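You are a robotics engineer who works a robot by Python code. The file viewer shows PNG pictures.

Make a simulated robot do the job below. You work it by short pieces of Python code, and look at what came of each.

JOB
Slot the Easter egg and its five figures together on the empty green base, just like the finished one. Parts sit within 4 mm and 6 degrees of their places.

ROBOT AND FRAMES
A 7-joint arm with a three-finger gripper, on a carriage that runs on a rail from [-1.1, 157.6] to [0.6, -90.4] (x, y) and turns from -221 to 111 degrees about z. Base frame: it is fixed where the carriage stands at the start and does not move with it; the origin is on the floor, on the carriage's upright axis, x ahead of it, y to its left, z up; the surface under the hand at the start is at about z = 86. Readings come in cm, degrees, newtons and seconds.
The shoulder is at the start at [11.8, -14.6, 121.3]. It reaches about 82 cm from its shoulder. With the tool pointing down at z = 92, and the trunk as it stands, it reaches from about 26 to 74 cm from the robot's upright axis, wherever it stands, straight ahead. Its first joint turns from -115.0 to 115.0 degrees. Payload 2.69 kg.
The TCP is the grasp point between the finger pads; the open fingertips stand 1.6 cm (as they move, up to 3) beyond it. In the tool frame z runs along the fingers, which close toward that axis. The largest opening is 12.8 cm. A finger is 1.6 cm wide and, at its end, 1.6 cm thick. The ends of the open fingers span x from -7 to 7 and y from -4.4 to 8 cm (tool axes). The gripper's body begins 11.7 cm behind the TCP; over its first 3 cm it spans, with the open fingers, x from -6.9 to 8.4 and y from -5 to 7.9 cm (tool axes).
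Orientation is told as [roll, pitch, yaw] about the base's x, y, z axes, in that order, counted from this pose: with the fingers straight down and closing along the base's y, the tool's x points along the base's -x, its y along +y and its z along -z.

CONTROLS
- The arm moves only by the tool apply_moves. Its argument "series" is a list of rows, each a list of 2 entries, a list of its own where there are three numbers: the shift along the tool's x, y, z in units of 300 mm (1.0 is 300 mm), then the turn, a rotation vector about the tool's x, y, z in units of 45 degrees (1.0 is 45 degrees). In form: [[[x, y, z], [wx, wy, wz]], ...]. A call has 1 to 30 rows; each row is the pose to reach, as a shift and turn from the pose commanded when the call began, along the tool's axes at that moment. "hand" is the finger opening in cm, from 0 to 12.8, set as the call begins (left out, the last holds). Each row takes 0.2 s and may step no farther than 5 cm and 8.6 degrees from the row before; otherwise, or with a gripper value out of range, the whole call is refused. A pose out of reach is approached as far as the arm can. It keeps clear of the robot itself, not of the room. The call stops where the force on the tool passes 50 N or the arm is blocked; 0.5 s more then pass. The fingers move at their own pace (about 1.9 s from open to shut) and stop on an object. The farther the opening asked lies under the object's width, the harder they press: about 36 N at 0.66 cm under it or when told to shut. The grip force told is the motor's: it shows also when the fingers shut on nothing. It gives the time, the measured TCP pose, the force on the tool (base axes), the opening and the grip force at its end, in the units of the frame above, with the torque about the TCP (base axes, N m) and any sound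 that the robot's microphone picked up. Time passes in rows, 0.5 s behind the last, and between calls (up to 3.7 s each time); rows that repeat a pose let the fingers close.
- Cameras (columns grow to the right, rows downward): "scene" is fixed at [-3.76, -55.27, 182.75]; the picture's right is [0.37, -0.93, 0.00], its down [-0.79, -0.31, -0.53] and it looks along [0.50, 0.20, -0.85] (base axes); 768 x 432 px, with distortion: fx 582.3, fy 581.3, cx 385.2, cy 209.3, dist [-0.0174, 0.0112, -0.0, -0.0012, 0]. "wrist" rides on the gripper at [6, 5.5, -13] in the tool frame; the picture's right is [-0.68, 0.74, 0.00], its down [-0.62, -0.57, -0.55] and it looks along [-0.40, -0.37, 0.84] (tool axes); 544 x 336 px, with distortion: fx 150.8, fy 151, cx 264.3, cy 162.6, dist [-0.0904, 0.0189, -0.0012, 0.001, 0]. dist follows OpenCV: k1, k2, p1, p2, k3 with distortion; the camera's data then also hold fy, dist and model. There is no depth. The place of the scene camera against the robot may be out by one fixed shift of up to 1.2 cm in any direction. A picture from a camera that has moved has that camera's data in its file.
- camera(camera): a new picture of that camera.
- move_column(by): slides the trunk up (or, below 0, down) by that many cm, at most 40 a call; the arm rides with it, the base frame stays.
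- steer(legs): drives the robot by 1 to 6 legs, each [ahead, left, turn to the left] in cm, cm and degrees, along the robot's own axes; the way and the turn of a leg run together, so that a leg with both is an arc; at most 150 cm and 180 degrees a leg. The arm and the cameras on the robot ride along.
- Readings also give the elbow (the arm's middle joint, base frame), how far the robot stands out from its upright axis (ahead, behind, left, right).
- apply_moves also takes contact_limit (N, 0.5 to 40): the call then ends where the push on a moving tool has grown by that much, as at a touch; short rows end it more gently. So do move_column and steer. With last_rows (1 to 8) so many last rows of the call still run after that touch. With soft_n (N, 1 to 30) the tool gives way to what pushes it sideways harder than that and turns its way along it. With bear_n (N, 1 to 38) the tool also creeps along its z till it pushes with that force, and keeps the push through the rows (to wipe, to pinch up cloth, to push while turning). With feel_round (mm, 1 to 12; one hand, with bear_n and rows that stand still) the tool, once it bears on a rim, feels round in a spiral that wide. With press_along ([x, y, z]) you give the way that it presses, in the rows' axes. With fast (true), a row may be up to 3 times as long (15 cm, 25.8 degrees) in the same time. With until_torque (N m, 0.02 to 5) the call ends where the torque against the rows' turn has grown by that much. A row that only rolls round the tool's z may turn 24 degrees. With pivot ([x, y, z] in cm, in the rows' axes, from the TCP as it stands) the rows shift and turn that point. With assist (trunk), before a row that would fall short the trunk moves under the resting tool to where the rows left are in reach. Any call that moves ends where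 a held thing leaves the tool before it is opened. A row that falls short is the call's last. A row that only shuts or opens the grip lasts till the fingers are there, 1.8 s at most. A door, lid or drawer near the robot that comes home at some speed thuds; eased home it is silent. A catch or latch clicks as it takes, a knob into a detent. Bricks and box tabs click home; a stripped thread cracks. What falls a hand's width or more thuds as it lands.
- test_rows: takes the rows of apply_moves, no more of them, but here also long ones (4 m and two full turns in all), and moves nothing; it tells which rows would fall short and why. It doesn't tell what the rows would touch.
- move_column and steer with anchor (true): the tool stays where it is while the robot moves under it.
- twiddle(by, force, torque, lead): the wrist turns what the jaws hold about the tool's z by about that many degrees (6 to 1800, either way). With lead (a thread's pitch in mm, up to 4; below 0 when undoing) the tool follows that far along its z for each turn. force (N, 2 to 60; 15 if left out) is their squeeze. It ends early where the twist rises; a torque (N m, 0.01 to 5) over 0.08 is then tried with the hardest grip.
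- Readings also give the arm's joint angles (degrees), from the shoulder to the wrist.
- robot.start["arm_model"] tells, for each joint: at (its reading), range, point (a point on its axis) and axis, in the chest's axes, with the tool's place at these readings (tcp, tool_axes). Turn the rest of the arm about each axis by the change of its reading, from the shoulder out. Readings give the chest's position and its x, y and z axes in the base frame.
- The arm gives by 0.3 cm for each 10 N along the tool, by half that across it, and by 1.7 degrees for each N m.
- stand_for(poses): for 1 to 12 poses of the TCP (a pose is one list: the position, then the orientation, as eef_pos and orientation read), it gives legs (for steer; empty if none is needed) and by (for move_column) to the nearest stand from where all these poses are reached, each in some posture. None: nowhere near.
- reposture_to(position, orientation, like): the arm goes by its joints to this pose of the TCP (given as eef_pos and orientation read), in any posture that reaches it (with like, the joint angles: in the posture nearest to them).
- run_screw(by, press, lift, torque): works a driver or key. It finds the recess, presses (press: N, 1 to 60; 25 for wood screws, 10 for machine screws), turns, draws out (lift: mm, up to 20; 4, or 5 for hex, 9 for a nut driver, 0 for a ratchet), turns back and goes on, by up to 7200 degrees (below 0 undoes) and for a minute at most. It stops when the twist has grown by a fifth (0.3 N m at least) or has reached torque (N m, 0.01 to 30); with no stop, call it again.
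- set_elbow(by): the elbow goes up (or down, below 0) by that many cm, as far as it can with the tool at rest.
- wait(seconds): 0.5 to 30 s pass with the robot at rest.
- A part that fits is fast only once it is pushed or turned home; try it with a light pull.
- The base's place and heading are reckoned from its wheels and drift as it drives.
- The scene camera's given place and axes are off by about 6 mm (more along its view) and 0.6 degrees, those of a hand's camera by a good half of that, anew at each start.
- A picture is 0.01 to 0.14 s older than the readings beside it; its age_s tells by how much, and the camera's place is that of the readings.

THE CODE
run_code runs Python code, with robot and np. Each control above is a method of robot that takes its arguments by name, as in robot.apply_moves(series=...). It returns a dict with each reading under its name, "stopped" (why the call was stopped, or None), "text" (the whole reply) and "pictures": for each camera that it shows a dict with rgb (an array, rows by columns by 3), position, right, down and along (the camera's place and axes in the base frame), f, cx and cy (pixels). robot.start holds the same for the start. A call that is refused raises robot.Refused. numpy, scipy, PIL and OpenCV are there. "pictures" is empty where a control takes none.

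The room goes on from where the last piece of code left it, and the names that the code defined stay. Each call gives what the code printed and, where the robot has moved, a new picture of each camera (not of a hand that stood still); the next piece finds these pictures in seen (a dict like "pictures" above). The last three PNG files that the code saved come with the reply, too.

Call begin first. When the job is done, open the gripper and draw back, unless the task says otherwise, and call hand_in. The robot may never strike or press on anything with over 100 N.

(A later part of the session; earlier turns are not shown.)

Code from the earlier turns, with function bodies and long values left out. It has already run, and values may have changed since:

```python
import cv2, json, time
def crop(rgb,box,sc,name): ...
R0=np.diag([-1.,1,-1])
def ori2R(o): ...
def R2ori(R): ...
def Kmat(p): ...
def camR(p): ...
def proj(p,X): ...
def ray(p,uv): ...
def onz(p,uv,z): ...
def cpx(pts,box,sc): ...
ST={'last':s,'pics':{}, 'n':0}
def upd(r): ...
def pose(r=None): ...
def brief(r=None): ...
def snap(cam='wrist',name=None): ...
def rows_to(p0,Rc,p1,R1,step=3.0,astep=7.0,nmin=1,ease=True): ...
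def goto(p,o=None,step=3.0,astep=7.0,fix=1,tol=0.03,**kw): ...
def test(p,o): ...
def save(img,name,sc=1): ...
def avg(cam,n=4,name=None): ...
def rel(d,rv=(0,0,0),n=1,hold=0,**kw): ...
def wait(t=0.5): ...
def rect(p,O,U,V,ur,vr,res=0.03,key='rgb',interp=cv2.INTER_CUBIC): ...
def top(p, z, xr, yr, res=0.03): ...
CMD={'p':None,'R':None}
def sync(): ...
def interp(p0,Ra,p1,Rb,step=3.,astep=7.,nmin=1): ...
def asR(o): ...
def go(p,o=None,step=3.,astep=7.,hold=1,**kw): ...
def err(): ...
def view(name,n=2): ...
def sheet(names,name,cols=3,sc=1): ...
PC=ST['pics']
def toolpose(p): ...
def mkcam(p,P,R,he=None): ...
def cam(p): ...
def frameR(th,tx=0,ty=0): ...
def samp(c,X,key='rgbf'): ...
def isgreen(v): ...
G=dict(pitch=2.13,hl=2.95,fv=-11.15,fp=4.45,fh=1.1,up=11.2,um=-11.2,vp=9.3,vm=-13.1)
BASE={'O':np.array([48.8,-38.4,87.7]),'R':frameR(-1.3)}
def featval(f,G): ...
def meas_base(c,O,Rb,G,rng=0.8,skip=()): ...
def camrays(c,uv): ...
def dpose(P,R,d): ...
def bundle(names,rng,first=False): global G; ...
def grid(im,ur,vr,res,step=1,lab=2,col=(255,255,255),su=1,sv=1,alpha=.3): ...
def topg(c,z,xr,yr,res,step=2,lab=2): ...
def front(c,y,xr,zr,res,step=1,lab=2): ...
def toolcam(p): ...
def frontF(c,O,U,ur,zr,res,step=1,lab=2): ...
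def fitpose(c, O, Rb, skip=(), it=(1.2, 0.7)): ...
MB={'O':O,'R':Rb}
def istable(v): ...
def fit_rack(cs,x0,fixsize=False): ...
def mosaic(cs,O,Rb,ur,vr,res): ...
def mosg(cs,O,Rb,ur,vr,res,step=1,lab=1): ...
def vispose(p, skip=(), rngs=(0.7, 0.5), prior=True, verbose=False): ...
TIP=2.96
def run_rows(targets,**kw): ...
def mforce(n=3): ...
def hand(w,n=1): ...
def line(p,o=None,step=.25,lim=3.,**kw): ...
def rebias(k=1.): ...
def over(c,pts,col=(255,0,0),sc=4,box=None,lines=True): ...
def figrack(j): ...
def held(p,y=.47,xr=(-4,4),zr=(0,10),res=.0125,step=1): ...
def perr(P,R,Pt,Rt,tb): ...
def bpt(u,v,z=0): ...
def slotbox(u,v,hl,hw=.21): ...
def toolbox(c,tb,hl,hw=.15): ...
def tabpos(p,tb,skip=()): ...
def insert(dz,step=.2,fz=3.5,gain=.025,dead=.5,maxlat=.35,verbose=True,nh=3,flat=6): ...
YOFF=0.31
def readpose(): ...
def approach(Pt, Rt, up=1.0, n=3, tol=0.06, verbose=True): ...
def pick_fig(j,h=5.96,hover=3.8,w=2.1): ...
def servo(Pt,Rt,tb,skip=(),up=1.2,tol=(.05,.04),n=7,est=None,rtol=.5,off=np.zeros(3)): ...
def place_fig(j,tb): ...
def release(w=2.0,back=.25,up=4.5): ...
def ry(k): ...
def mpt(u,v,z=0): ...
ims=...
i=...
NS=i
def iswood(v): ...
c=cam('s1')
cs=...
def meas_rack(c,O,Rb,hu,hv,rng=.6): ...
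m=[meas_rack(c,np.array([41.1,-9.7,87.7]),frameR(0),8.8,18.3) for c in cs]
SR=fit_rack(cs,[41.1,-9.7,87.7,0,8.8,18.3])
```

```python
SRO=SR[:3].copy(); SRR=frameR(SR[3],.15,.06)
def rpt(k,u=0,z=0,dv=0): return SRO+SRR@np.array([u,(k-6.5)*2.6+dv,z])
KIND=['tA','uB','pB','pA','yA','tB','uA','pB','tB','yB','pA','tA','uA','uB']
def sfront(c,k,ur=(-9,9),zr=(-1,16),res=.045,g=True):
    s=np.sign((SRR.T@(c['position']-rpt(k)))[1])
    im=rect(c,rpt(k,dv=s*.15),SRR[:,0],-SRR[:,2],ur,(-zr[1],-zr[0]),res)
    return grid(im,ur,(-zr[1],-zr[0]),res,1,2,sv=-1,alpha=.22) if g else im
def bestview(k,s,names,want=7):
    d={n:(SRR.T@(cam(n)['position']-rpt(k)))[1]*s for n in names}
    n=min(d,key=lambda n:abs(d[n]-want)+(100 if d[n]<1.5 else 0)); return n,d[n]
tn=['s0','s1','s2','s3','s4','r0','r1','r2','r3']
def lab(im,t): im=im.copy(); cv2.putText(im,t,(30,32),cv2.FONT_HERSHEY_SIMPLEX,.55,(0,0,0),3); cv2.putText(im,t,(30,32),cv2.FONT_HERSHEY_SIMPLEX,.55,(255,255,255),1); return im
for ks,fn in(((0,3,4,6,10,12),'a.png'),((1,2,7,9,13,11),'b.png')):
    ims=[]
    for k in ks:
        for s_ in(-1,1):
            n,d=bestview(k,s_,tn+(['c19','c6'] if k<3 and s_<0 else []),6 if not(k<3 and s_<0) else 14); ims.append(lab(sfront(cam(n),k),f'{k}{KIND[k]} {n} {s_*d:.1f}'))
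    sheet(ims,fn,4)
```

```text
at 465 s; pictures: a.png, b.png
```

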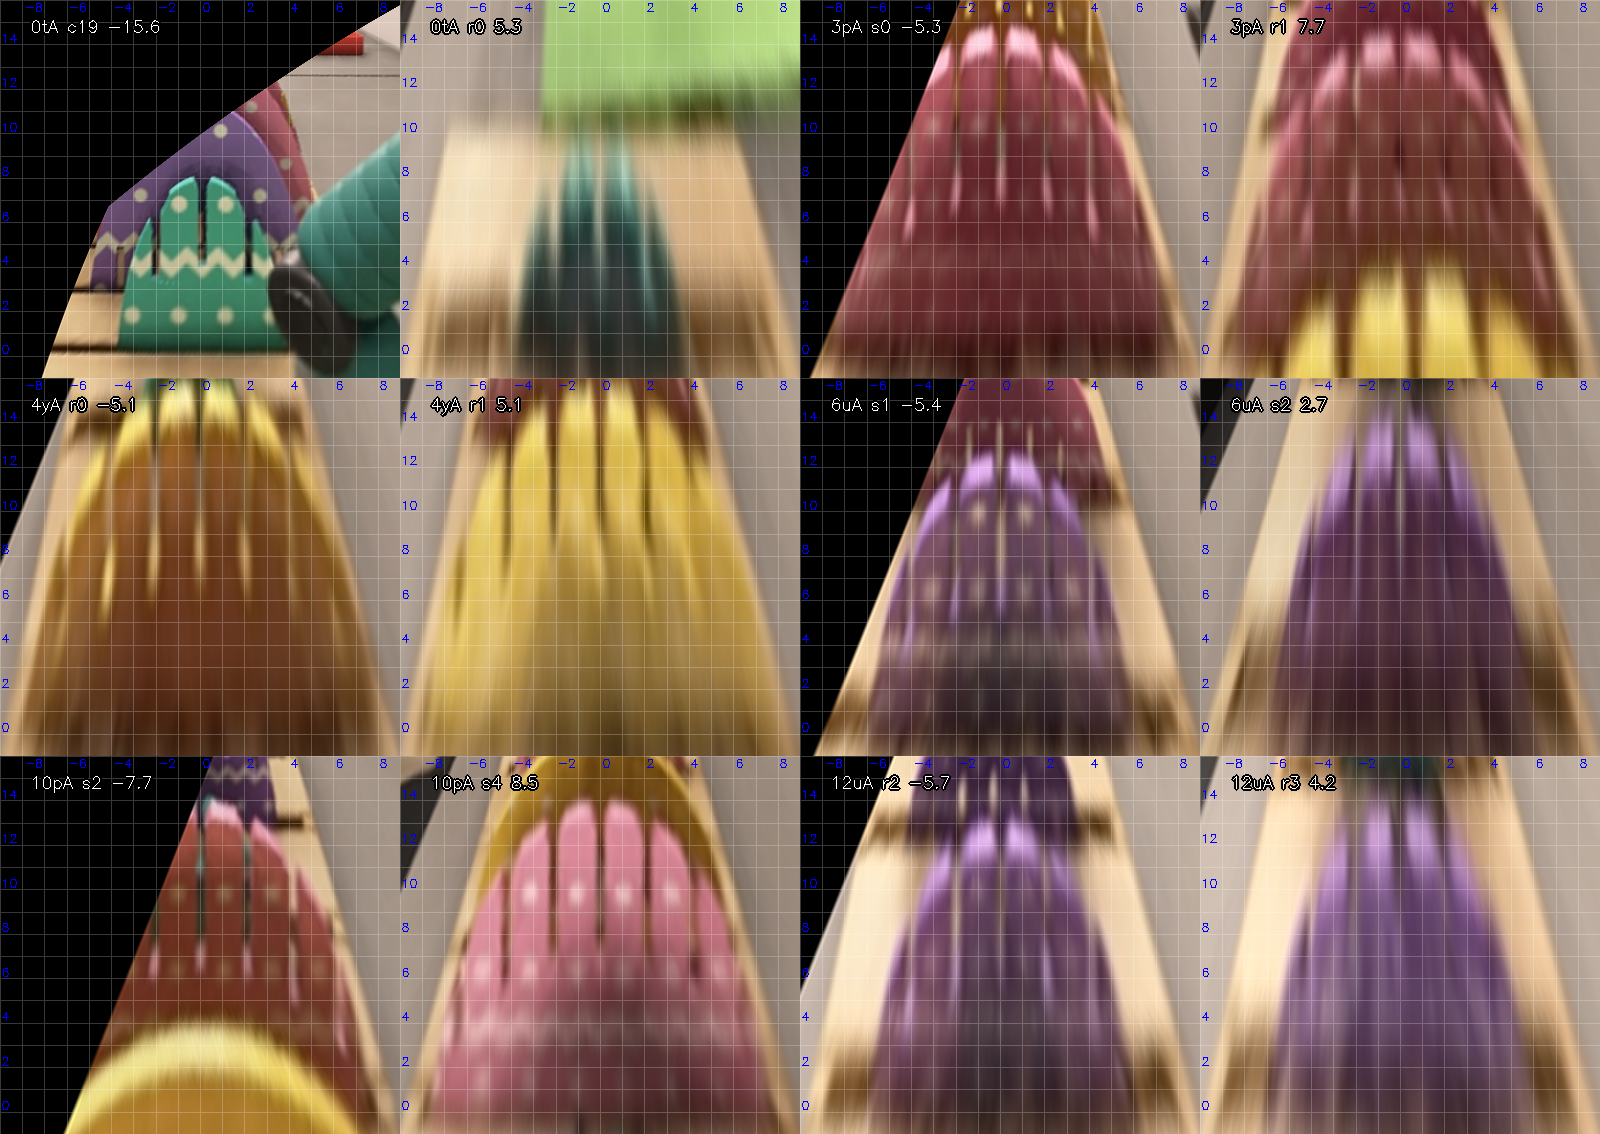

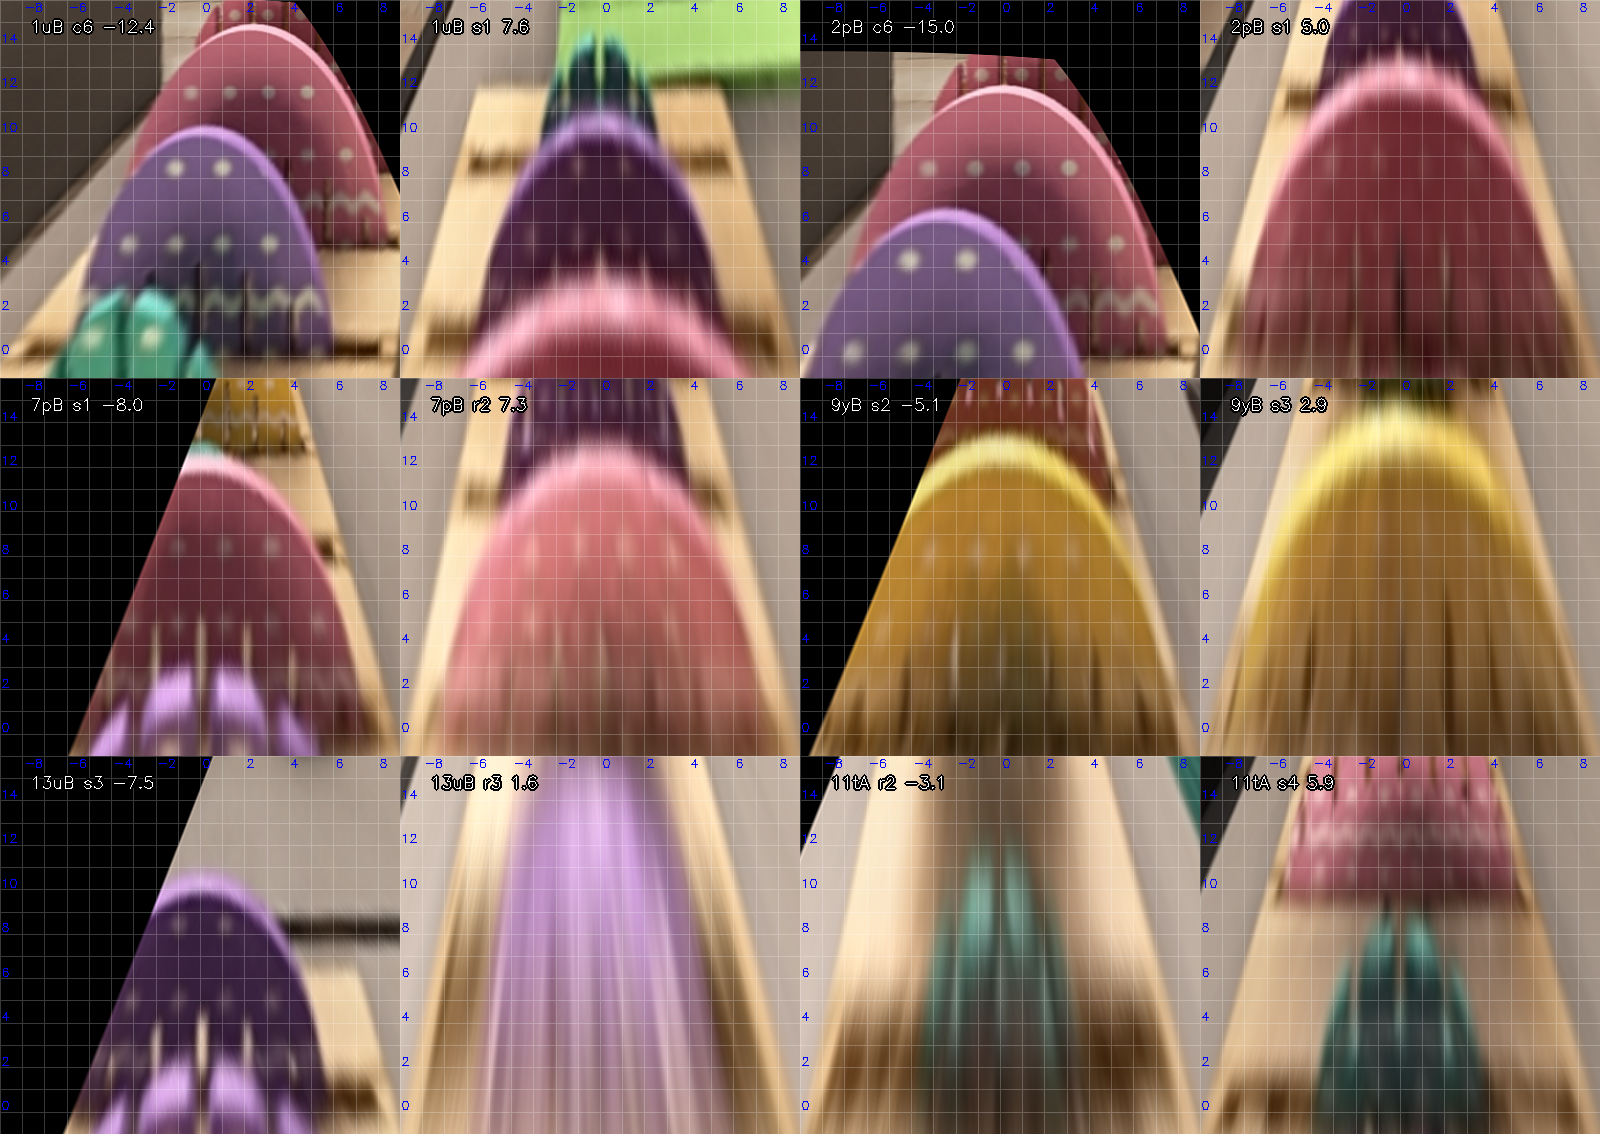

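```python
go([48,-36,117],[0,0,0])
r=upd(robot.reposture_to(position=[48,-36,117],orientation=[0,0,0],like=[45,-38,15,98,-20,75,-22])); print(r['joint angles']); brief()
CMD['p']=np.array([48,-36,117.]); CMD['R']=ori2R([0,0,0]); wait(.5); print(err())
TOPH={'tA':7.7,'uA':11.5,'pA':13.4,'yA':14.0,'tB':6.2,'uB':10.0,'pB':11.8,'yB':12.4}
Rg=SRR@R0
def grasp_pose(k,depth): return rpt(k,0,TOPH[KIND[k]]-depth+TIP)-Rg@np.array([0,YOFF,0])
hand(1.6)
pg=grasp_pose(0,2.0); print(pg)
go([pg[0],pg[1]-1.5,108],Rg,hold=0); go([pg[0],pg[1]-1.5,102],Rg,hold=0)
cp=approach(pg+[0,-.12,5.3],Rg)
p=view('t8'); c=cam(p)
def rslots(ks): return [np.array([rpt(k,u) for u in np.linspace(-8.05,8.05,9)]) for k in ks]
def outl(k,dv=.15):
    H=TOPH[KIND[k]]; W={'t':3.9,'u':6.,'p':7.6,'y':8.}[KIND[k][0]]; t=np.linspace(-1,1,41)
    return np.array([rpt(k,W*a,H*(1-abs(a)**2.2)**.62,dv) for a in t])
save(over(c,rslots(range(5))+[outl(0)],sc=5,box=(170,0,400,200)),'a.png')
```

```text
[50.6, -43.9, 12.8, 105.3, -20.0, 72.6, -27.0]
t 467.3 pos [48.1, -35.96, 116.85] ori [0.1, -0.1, -0.2] F [-0.3, 0.1, -0.5] M [-0.02, 0.01, -0.02] w 12.81 gf 0.1 stop None
[ 0.09  0.   -0.15  0.1  -0.1  -0.2 ]
[ 41.17 -27.35  96.61]
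 appr [ 0.07 -0.02  0.06] [0.12 0.01 0.08]
 appr [-0.15 -0.02 -0.05] [ 0.11 -0.04  0.04]
 appr [-0.11 -0.02 -0.07] [ 0.11 -0.04  0.04]
at 477 s; pictures: scene, wrist, a.png
```

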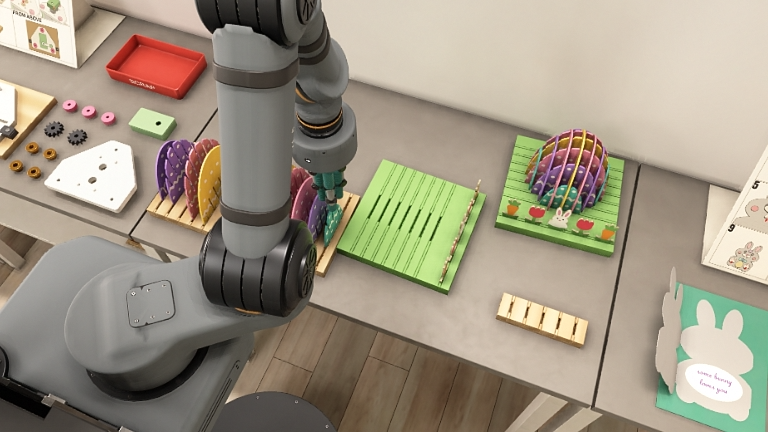

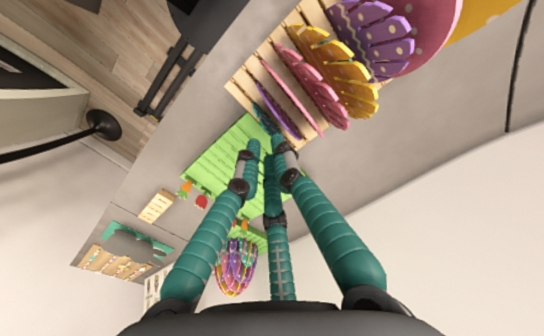

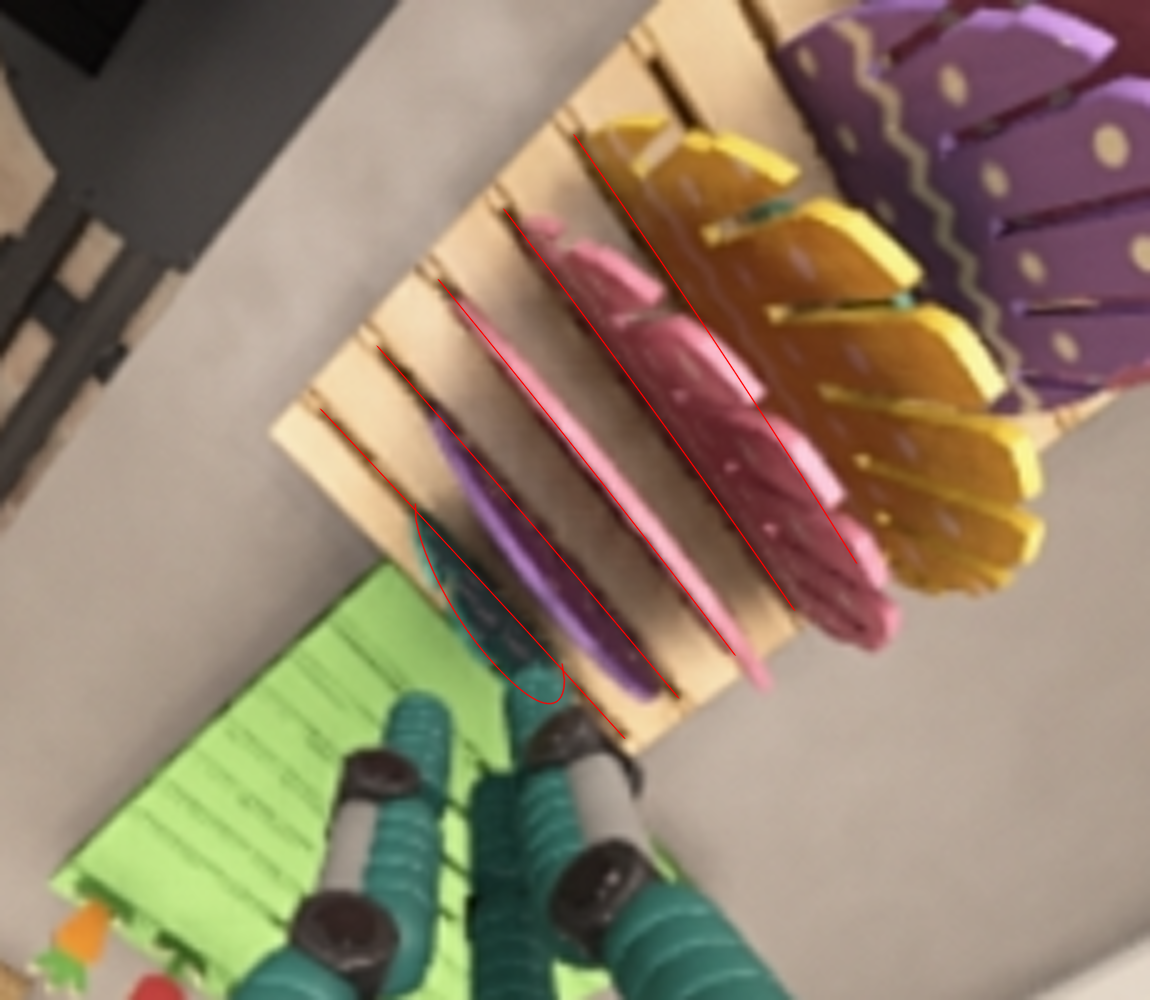

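```python
cp[0]+=.05
r=line(pg+cp+[0,-.12,0],step=.3,lim=2.5); brief(); print(mforce(), readpose()[0]-pg)
if not r['stopped']:
    hand(1.2,2); print(mforce())
    go(pg+cp,hold=2); print(mforce(), readpose()[0]-pg)
    hand(.4,4); print(mforce(4)); brief(); p=view('t9'); P,R=toolpose(p); print(R.T@(rpt(0)-P))
```

```text
t 480.4 pos [41.35, -27.45, 96.63] ori [0.3, -0.1, 0.5] F [-0.8, -0.6, -0.1] M [0.01, -0.02, 0.01] w 1.57 gf 0.1 stop None
[0.09 0.44 0.01] [ 0.12 -0.22  0.07]
[ 0.04 -0.02  0.15]
[-0.05 -0.3  -0.27] [-0.   -0.07 -0.01]
[ 0.07 -0.18  0.31]
t 486.1 pos [41.15, -27.33, 96.59] ori [0.3, 0.0, 0.4] F [0.2, 0.6, 0.1] M [0.02, 0.04, 0.02] w 0.89 gf 26.3 stop None
[0.   0.36 8.64]
at 486 s; pictures: scene, wrist
```

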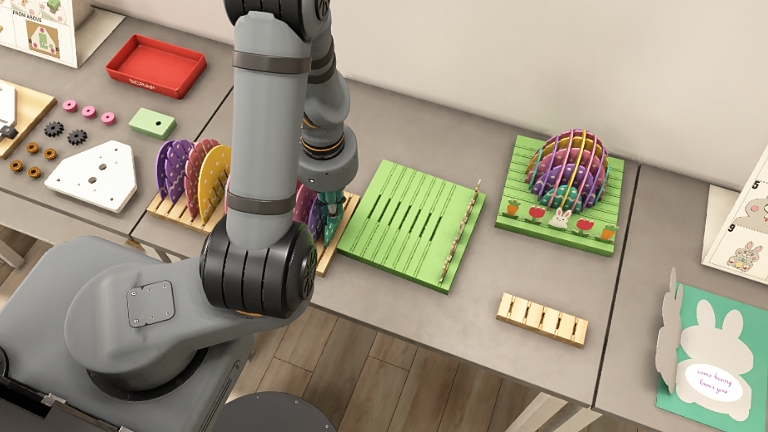

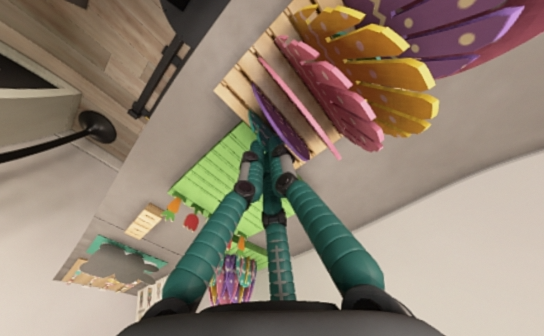

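```python
for dz in (.6,.6,.8):
    r=line(CMD['p']+[0,0,dz],step=.15,lim=4); F=mforce(3); print(' lift',r['eef_pos'],F,r['stopped'])
go(CMD['p']+[0,0,6],step=1.5,hold=0)
go([48.5,-42,104],BASE['R']@R0,hold=2); brief()
p=view('h1',4)
save(np.hstack([over(cam(p),[],sc=8,box=(215,80,315,180)),held(p,xr=(-6,6),zr=(0,12),res=.015)]),'a.png')
```

```text
lift [41.1, -27.38, 97.25] [ 0.17 -0.15 -0.22] None
 lift [41.33, -27.44, 97.66] [-0.19 -0.09  0.03] None
 lift [41.37, -27.26, 98.6] [ 0.02  0.05 -0.18] None
t 495.1 pos [48.58, -42.06, 104.15] ori [0.0, -0.2, -1.6] F [0.2, 1.1, -0.8] M [0.01, 0.02, 0.02] w 0.89 gf 26.2 stop None
at 495 s; pictures: scene, wrist, a.png
```

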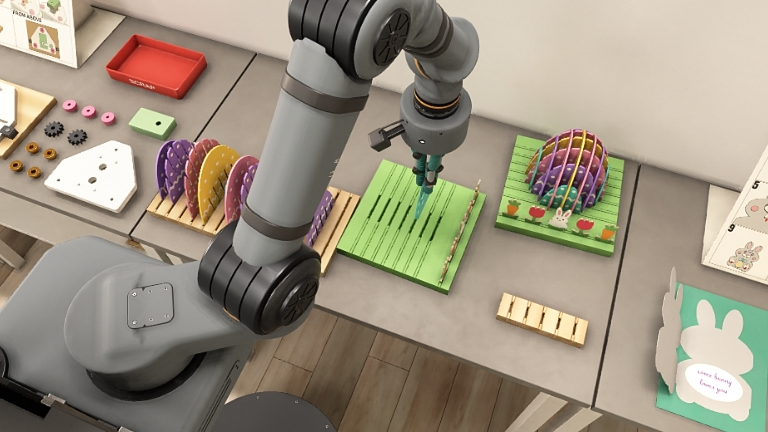

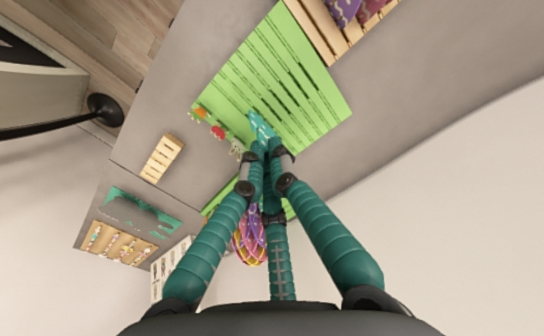

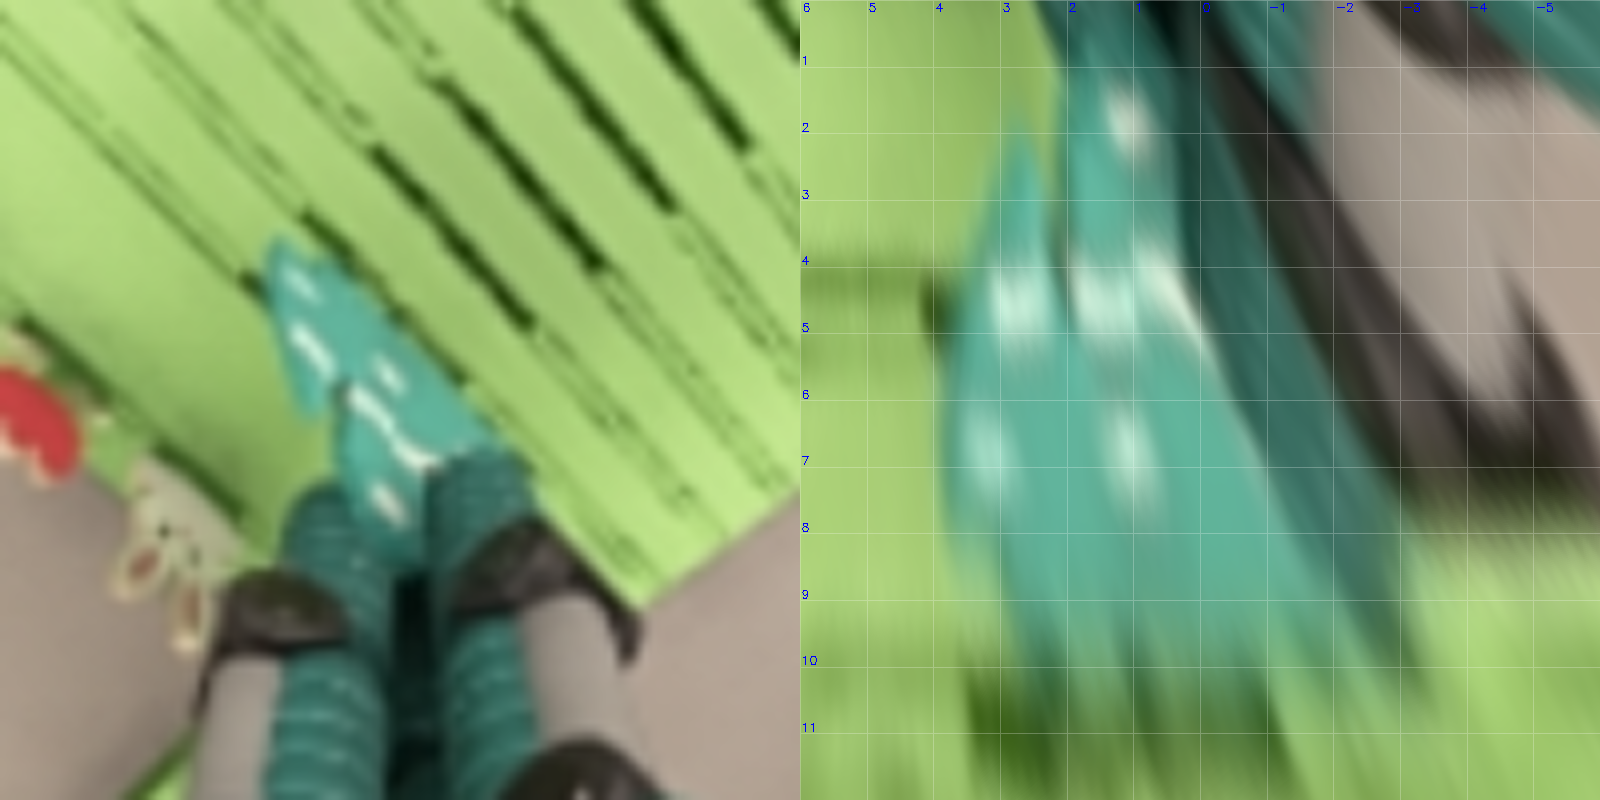

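```python
FILLED=['fig']
def place_A(i,tb,zc,n=7,lowstart=4):
    Rt=BASE['R']@R0; S=bpt(0,i*G['pitch']); Pt=S+[0,0,.5]-Rt@tb
    go([CMD['p'][0],CMD['p'][1],max(zc,CMD['p'][2])],hold=0)
    go([Pt[0],Pt[1],CMD['p'][2]],Rt,hold=0)
    line(Pt+[0,0,1.6],step=.5,lim=3)
    p,e=servo(Pt,Rt,tb,skip=tuple(FILLED)+(i,),n=n)
    r=line(CMD['p']+[0,0,-.75],step=.1,lim=2.); print(r['stopped'])
    st,F=insert(1.9,fz=4.); L=tabpos(snap(),tb,tuple(FILLED)+(i,)); print(st,'tab at',L-[0,i*G['pitch'],0])
    return st,L
tb=np.array([0,.31,10.05])
st,L=place_A(-3,tb,104)
```

```text
servo 0 tool-axes err [-0.02 -0.02  0.  ] [-0.16 -0.19 -0.01]
stopped in row 8: the force on the tool changed by as much as was asked; the commanded pose now lies on the row's line, as far along as the tool got
  cmd [ 0.   0.  -0.2] z 97.71 F [-0.33  0.33 -0.04] M [0.06, 0.02, -0.03]
  cmd [ 0.   0.  -0.4] z 97.61 F [-0.38  1.06 -0.17] M [0.09, -0.01, 0.01]
  cmd [ 0.    0.03 -0.6 ] z 97.32 F [-0.24  0.46 -0.23] M [0.03, 0.01, -0.02]
  cmd [ 0.    0.03 -0.8 ] z 97.14 F [ 0.14  0.4  -0.32] M [0.03, 0.0, -0.02]
  cmd [ 0.    0.03 -1.  ] z 96.97 F [-0.04  0.15  0.18] M [0.0, 0.02, 0.04]
  cmd [ 0.    0.03 -1.2 ] z 96.58 F [-0.16  0.14  0.03] M [0.0, 0.0, 0.02]
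  cmd [ 0.    0.03 -1.4 ] z 96.55 F [ 0.04 -0.02  2.56] M [0.04, 0.1, -0.01]
  cmd [ 0.    0.03 -1.6 ] z 96.54 F [0.52 0.17 7.65] M [0.04, 0.09, -0.03]
fz tab at [ 0.01 -0.01 -1.48]
at 511 s; pictures: scene, wrist
```

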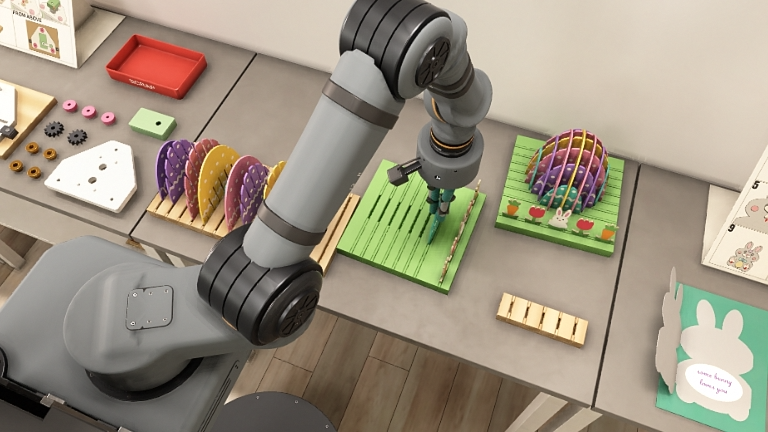

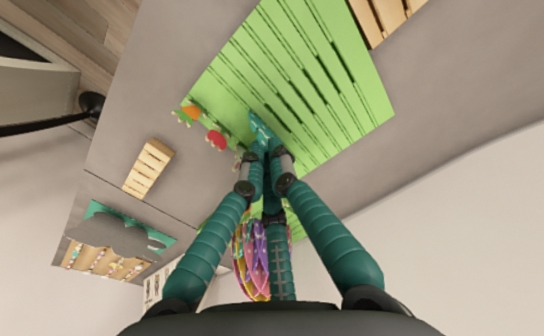

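```python
release(w=1.7,back=.3,up=3.5); FILLED.append(-3)
def pick_slice(k,depth,w=1.6,ysh=-.08,zt=107,lift=None):
    Rg=SRR@R0; pg=grasp_pose(k,depth); sh=np.array([0,ysh,0])
    go([CMD['p'][0],CMD['p'][1],max(CMD['p'][2],zt)],hold=0); hand(w)
    go([pg[0],pg[1]+ysh,max(zt,pg[2]+depth+1.5)],Rg,hold=0)
    cp=approach(pg+sh+[0,0,depth+.6],Rg,n=4,tol=.08)
    r=line(pg+cp+sh,step=.3,lim=2.5)
    if r['stopped']: brief(); return None
    P,R=readpose(); e=P-pg-sh; print(' at grasp',e,mforce())
    hand(1.2,2); q=CMD['p']-sh-np.array([.6*e[0],.5*e[1],0]); go(q,hold=2)
    Ps=[readpose()]; hand(.4,4); F=mforce(4); p=view(f'pk{k}'); Ps.append(toolpose(p)); brief(); print('F',F)
    L=np.array([R.T@(rpt(k)-P) for P,R in Ps]); print('slot in tool',L.ravel())
    for dz in (.6,.6,.8):
        r=line(CMD['p']+[0,0,dz],step=.15,lim=4); F=mforce(3); print(' lift',r['eef_pos'],F,r['stopped'])
        if r['stopped']: return None
    L=L.mean(0); zc=lift or 103.5+L[2]+1.5
    line([CMD['p'][0],CMD['p'][1],zc],step=.5,lim=4); brief()
    return L
def inhand(name,L,W=9):
    p=view(name,4); H=L[2]+3.5
    im=held(p,xr=(-W,W),zr=(0,H),res=H/800)
    save(np.hstack([over(cam(p),[],sc=5,box=(190,40,350,200)),im[:800]]) if im.shape[0]>=800 else im,'a.png'); return p
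L=pick_slice(12,2.4); print(L)
if L is not None:
    go([49,-38,CMD['p'][2]],BASE['R']@R0,hold=0); go([49,-38,108],hold=2); p=inhand('h2',L,7)
```

```text
release [ 0.05  0.32 -0.03] [ 0.14  0.1  -0.32] None
 appr [ 0.01 -0.05 -0.06] [-0.26  0.05 -0.03]
 at grasp [-0.03  0.04  0.06] [-0.25  0.03  0.08]
t 530.5 pos [41.06, 3.81, 100.03] ori [0.2, 0.2, 0.4] F [-0.8, 1.2, -0.9] M [0.12, 0.03, 0.02] w 0.86 gf 26.4 stop None
F [-0.48  0.8  -0.11]
slot in tool [-0.13  0.4  11.97  0.    0.37 11.99]
 lift [40.99, 3.89, 100.6] [-0.72  0.84 -0.52] None
 lift [41.08, 3.86, 101.31] [-0.29  0.23 -0.19] None
 lift [40.94, 3.7, 102.13] [ 0.02  0.05 -0.3 ] None
t 543.3 pos [41.08, 3.8, 116.91] ori [0.0, 0.1, 0.3] F [0.1, -0.6, 0.1] M [-0.02, 0.0, 0.01] w 0.86 gf 26.3 stop None
[-0.06  0.38 11.98]
at 548 s; pictures: scene, wrist, a.png
```

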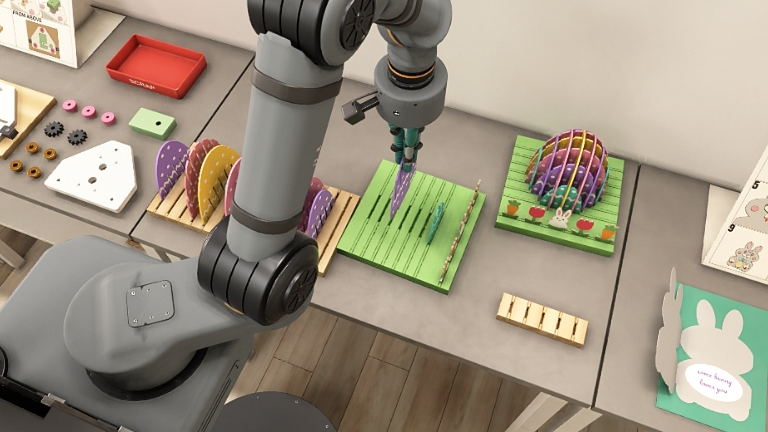

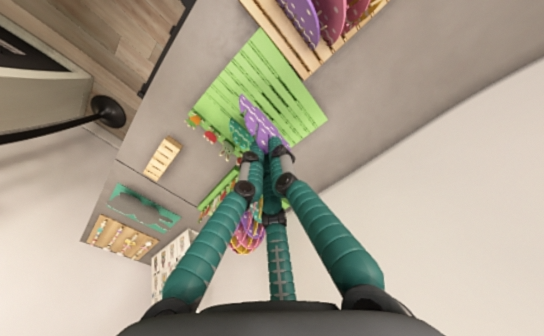

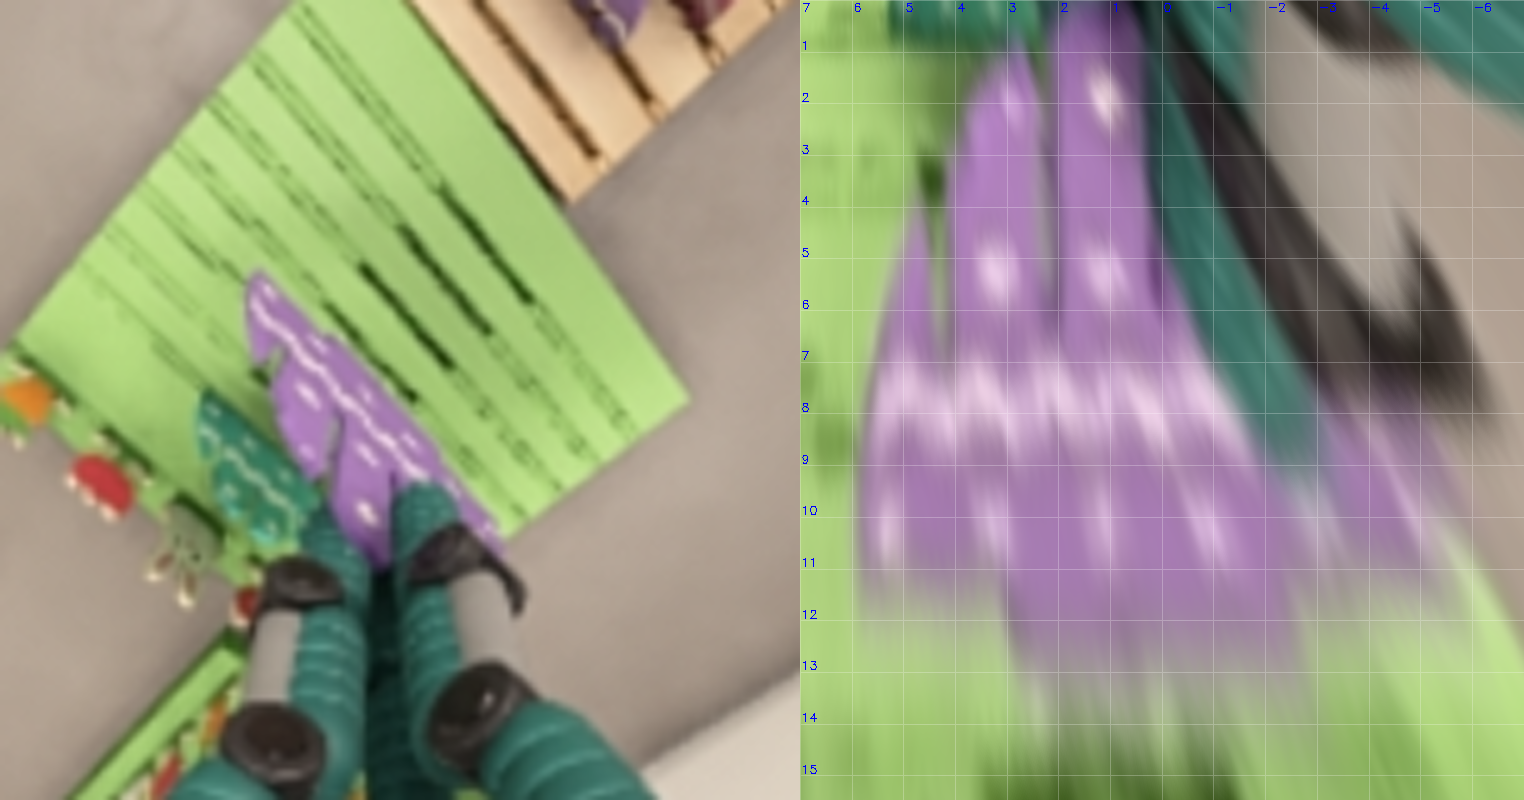

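```python
tb=np.array([.05,.31,13.43])
st,L=place_A(-2,tb,110)
```

```text
servo 0 tool-axes err [-0.13 -0.12  0.02] [-0.19 -0.19  0.21]
 servo 1 tool-axes err [0.06 0.03 0.01] [-0.14 -0.16  0.11]
 servo 2 tool-axes err [0.01 0.02 0.14] [-0.14 -0.11  0.11]
None
  cmd [ 0.   0.  -0.2] z 101.02 F [ 0.05  0.06 -0.46] M [0.01, 0.01, -0.02]
  cmd [ 0.   0.  -0.4] z 100.85 F [-0.13 -0.23 -0.19] M [0.03, 0.03, 0.0]
  cmd [ 0.   0.  -0.6] z 100.72 F [ 0.22  0.13 -0.29] M [-0.01, 0.03, 0.03]
  cmd [ 0.   0.  -0.8] z 100.27 F [ 0.14  0.11 -0.17] M [-0.02, -0.05, -0.01]
  cmd [ 0.  0. -1.] z 100.26 F [-0.1  -0.27 -0.2 ] M [-0.01, 0.0, 0.02]
  cmd [ 0.   0.  -1.2] z 99.97 F [ 0.29  0.36 -0.29] M [-0.01, -0.02, 0.0]
  cmd [ 0.   0.  -1.4] z 99.95 F [ 0.61 -0.14  4.62] M [-0.02, 0.09, -0.04]
fz tab at [-0.02  0.01 -1.43]
at 567 s; pictures: scene, wrist
```

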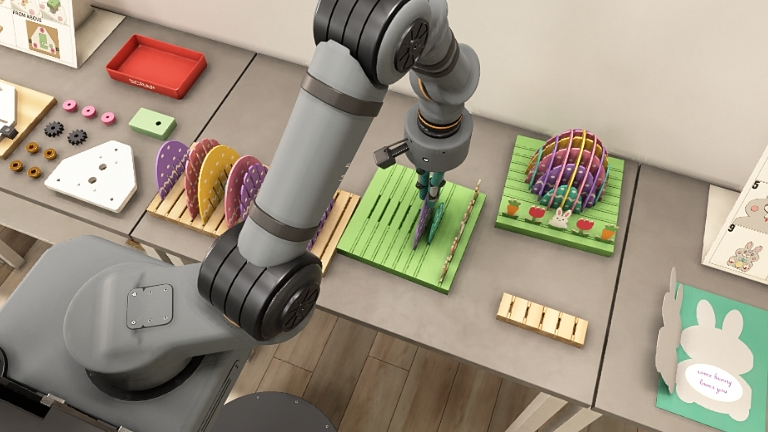

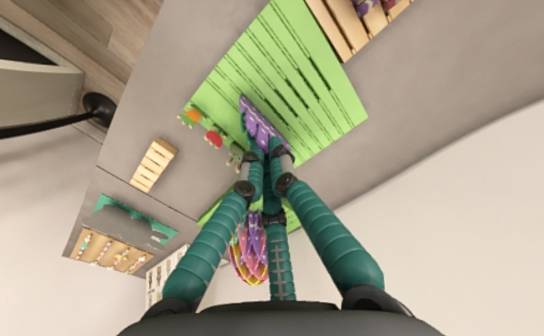

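```python
release(w=1.7,back=.2,up=3.5); FILLED.append(-2)
def dots(p,L,rows=((1.75,(-1.05,1.05,3.15,5.25)),(6.68,(1.05,3.15)),(10.03,(1.05,3.15))),W=9,y=.46,zoff=0):
    c=toolcam(p); out=[]
    for h,xs in rows:
        for x in xs:
            if x>W: continue
            z=L[2]-h+zoff; us=np.arange(-.9,.9,.03); vs=np.arange(-1.15,1.15,.03)
            uu,vv=np.meshgrid(us,vs); sk=-(6.2-x)/(z+12.8)   # smear direction
            X=np.stack([x+L[0]+uu+sk*vv,np.full_like(uu,y),z+vv],-1); val,ok=samp(c,X); g=val.min(-1) if False else val[...,1]*.5+val[...,2]*.25+val[...,0]*.25
            m=(np.abs(uu)<.75); g=g-np.median(g[m]); pk=g[(np.abs(uu)<.4)&(np.abs(vv)<.7)].max()
            if pk<8: continue
            from scipy.ndimage import label
            lb,n=label(g>.5*pk); cen=(np.abs(uu)<.4)&(np.abs(vv)<.7); idx=np.unravel_index(np.argmax(np.where(cen,g,-99)),g.shape)
            w=np.where(lb==lb[idx],g-.5*pk,0); edge=(w[0].max()>0)|(w[-1].max()>0)|(w[:,0].max()>0)|(w[:,-1].max()>0)
            xm=(w*X[...,0]).sum()/w.sum(); zm=(w*X[...,2]).sum()/w.sum(); out.append((h,x,xm-x,zm-z,pk,edge))
    print(np.array(out,float)); return np.array(out,float)
dots(PC['h2'],np.array([0,0,11.98]))
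L=pick_slice(10,2.3); print(L)
if L is not None:
    go([49,-36,CMD['p'][2]],BASE['R']@R0,hold=0); go([49,-36,110],hold=2); p=inhand('h3',L,8); dots(p,L)
```

```text
release [-0.07 -0.11  0.09] [-0.12 -0.05  0.11] None
[[ 1.75 -1.05  0.14  0.04 40.3   0.  ]
 [ 1.75  1.05  0.05 -0.1  39.24  0.  ]
 [ 1.75  3.15  0.07 -0.01 41.36  0.  ]
 [ 1.75  5.25  0.05  0.09 43.03  0.  ]
 [ 6.68  1.05  0.05  0.03 49.68  0.  ]
 [ 6.68  3.15  0.06  0.02 60.76  0.  ]
 [10.03  1.05  0.09  0.01 77.77  0.  ]
 [10.03  3.15 -0.25  0.16 39.84  0.  ]]
 appr [ 0.07 -0.01 -0.02] [-0.18  0.03 -0.18]
 at grasp [-0.08 -0.    0.04] [ 0.14  0.   -0.15]
t 585.9 pos [41.14, -1.39, 102.14] ori [0.2, 0.1, 0.3] F [-0.5, 1.6, 0.5] M [0.07, 0.0, 0.01] w 0.89 gf 21.4 stop None
F [ 0.    0.8  -0.05]
slot in tool [ 0.1   0.36 14.14  0.07  0.36 14.14]
 lift [41.0, -1.43, 102.65] [-0.11  0.26 -0.33] None
 lift [40.99, -1.25, 103.17] [-0.12  0.26 -0.58] None
 lift [41.11, -1.2, 103.93] [-0.23 -0.08 -0.13] None
t 598.8 pos [40.96, -1.23, 119.21] ori [0.0, 0.0, 0.3] F [0.7, 0.7, 0.3] M [0.0, -0.02, 0.0] w 0.89 gf 20.8 stop None
[ 0.09  0.36 14.14]
[[ 1.75 -1.05  0.13  0.   22.75  0.  ]
 [ 1.75  1.05  0.1  -0.63 17.2   1.  ]
 [ 1.75  3.15  0.14 -0.23 20.43  0.  ]
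 [ 1.75  5.25  0.06  0.05 18.27  0.  ]
 [ 6.68  1.05  0.08 -0.13 31.28  0.  ]
 [ 6.68  3.15  0.05 -0.13 27.2   0.  ]
 [10.03  1.05  0.04 -0.15 31.99  0.  ]
 [10.03  3.15  0.04 -0.04 36.08  0.  ]]
at 603 s; pictures: scene, wrist, a.png
```

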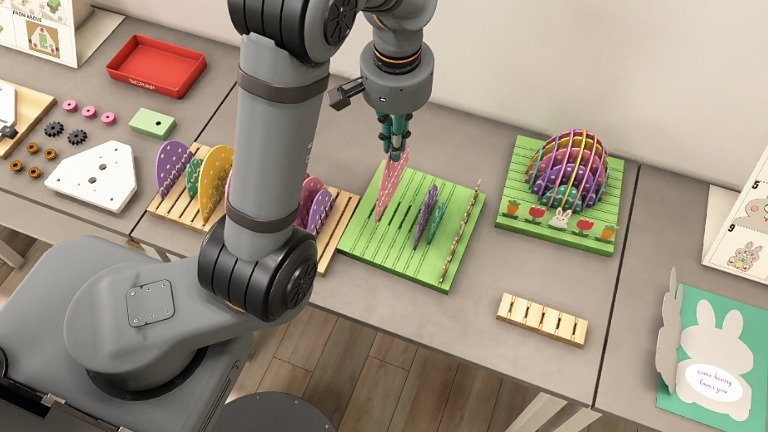

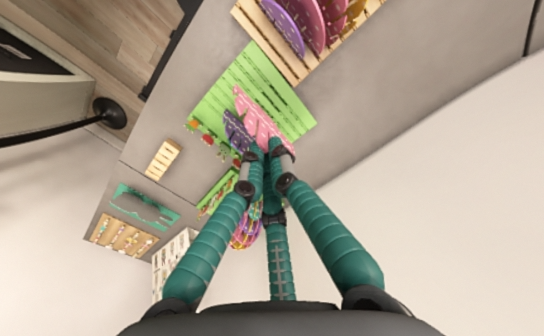

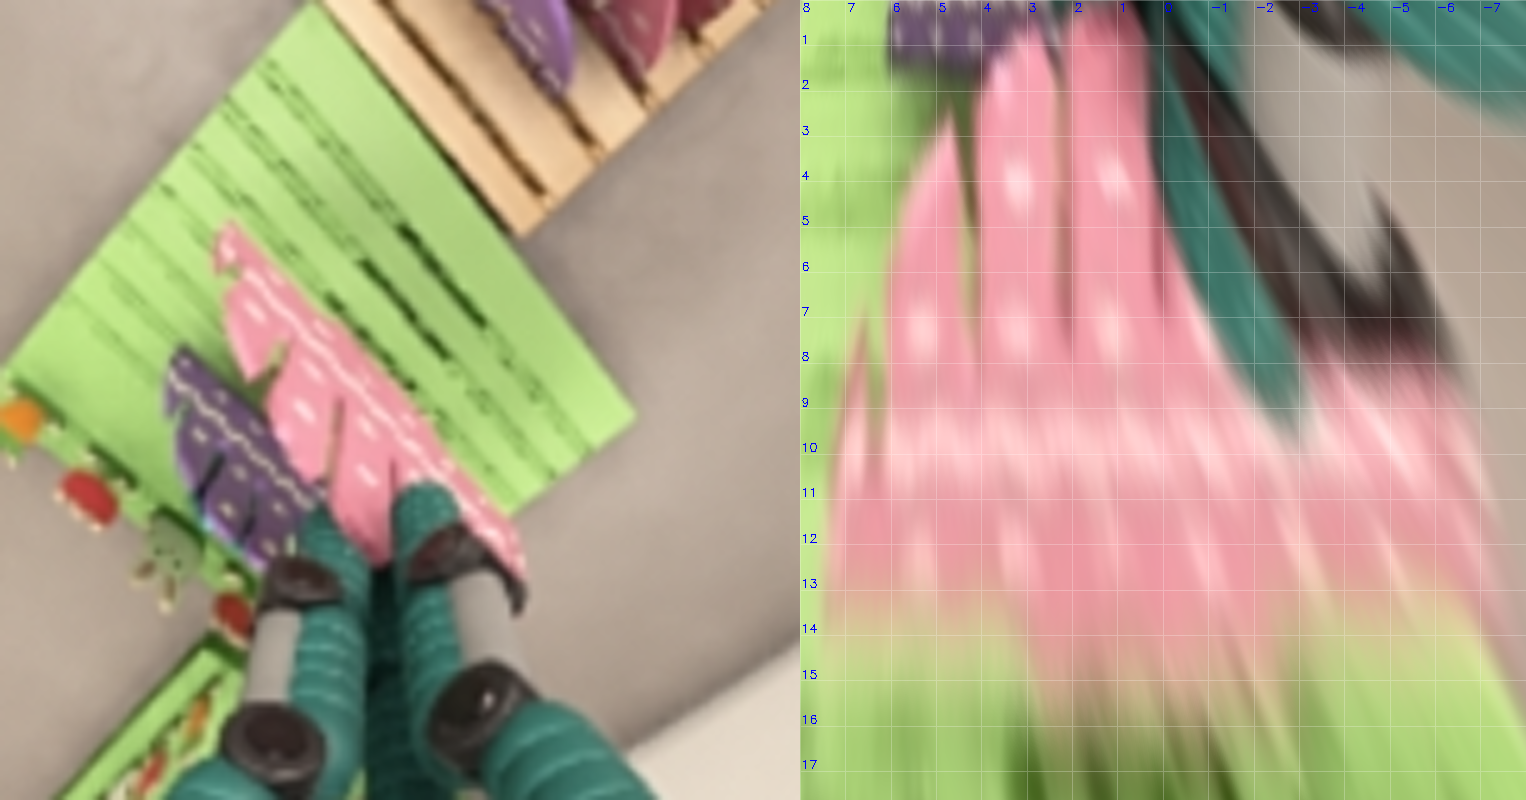

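```python
tb=np.array([.06,.30,15.52])
st,L=place_A(-1,tb,116)
```

```text
servo 0 tool-axes err [ 0.06 -0.11  0.03] [-0.07 -0.14  0.18]
 servo 1 tool-axes err [-0.07  0.04  0.01] [-0.04 -0.19  0.16]
 servo 2 tool-axes err [-0.02  0.07 -0.01] [-0.05 -0.14  0.2 ]
 servo 3 tool-axes err [ 0.01 -0.   -0.09] [-0.13 -0.09  0.15]
None
  cmd [ 0.   0.  -0.2] z 103.04 F [-0.16 -0.07 -0.15] M [0.03, -0.02, 0.0]
  cmd [ 0.   0.  -0.4] z 102.75 F [-0.13 -0.01 -0.29] M [-0.02, 0.01, 0.01]
  cmd [ 0.   0.  -0.6] z 102.71 F [-0.26 -0.24 -0.07] M [0.03, 0.03, 0.02]
  cmd [ 0.   0.  -0.8] z 102.57 F [-0.3  -0.06 -0.33] M [0.0, 0.0, 0.05]
  cmd [ 0.  0. -1.] z 102.35 F [ 0.06 -0.09 -0.18] M [0.03, -0.01, 0.02]
  cmd [ 0.   0.  -1.2] z 102.06 F [-0.01  0.09  0.19] M [0.0, 0.01, 0.02]
  cmd [ 0.   0.  -1.4] z 102.06 F [ 0.18 -0.62  5.48] M [0.04, 0.05, -0.02]
fz tab at [ 0.04  0.02 -1.42]
at 625 s; pictures: scene, wrist
```

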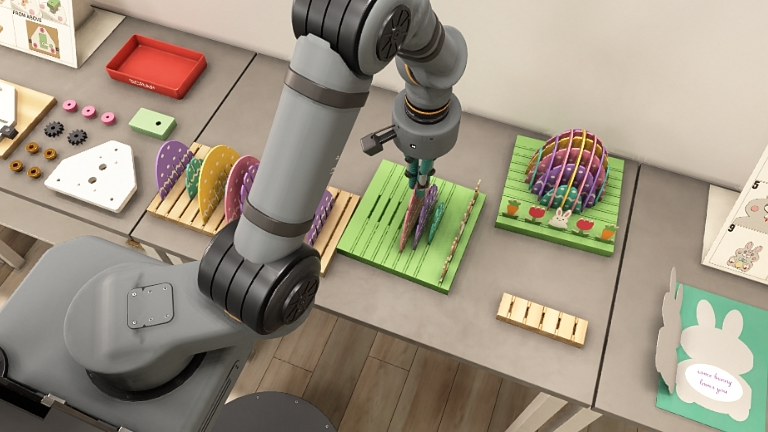

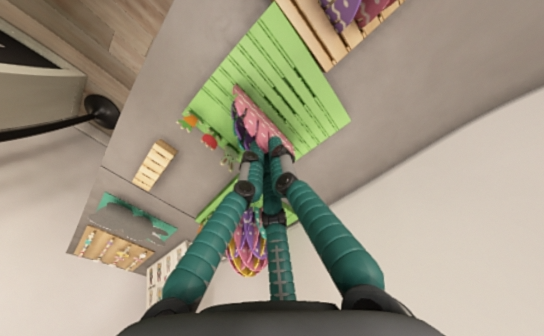

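```python
release(w=1.6,back=.2,up=3.5); FILLED.append(-1)
L=pick_slice(11,2.4); print(L)
if L is not None:
    go([49,-32.5,CMD['p'][2]],BASE['R']@R0,hold=0); go([49,-32.5,103],hold=2); p=inhand('h4',L,6); dots(p,L,rows=((1.75,(1.05,3.15)),(6.68,(1.05,))))
```

```text
release [-0.34  0.05 -0.06] [-0.38  0.13  0.11] None
 appr [-0.07  0.08 -0.01] [-0.1  -0.2   0.01]
 at grasp [ 0.01  0.13 -0.03] [-0.2  -0.03 -0.01]
t 644.0 pos [40.99, 1.29, 96.25] ori [0.2, -0.2, 0.3] F [0.5, -0.5, -0.3] M [0.03, 0.0, -0.01] w 0.87 gf 20.3 stop None
F [-0.15  0.64 -0.14]
slot in tool [0.02 0.3  8.21 0.03 0.27 8.21]
 lift [41.01, 1.28, 96.9] [ 0.2  0.7 -0.1] None
 lift [40.96, 1.34, 97.29] [0.03 0.22 0.05] None
 lift [40.92, 1.32, 98.21] [-0.19  0.12 -0.03] None
t 656.3 pos [41.06, 1.29, 113.27] ori [0.0, 0.0, 0.3] F [0.9, 0.5, -0.1] M [0.03, -0.01, 0.02] w 0.87 gf 19.9 stop None
[0.03 0.28 8.21]
[[ 1.75  1.05 -0.02  0.07 54.84  0.  ]
 [ 1.75  3.15 -0.11  0.01 42.07  0.  ]
 [ 6.68  1.05  0.08  0.03 71.5   0.  ]]
at 661 s; pictures: scene, wrist, a.png
```

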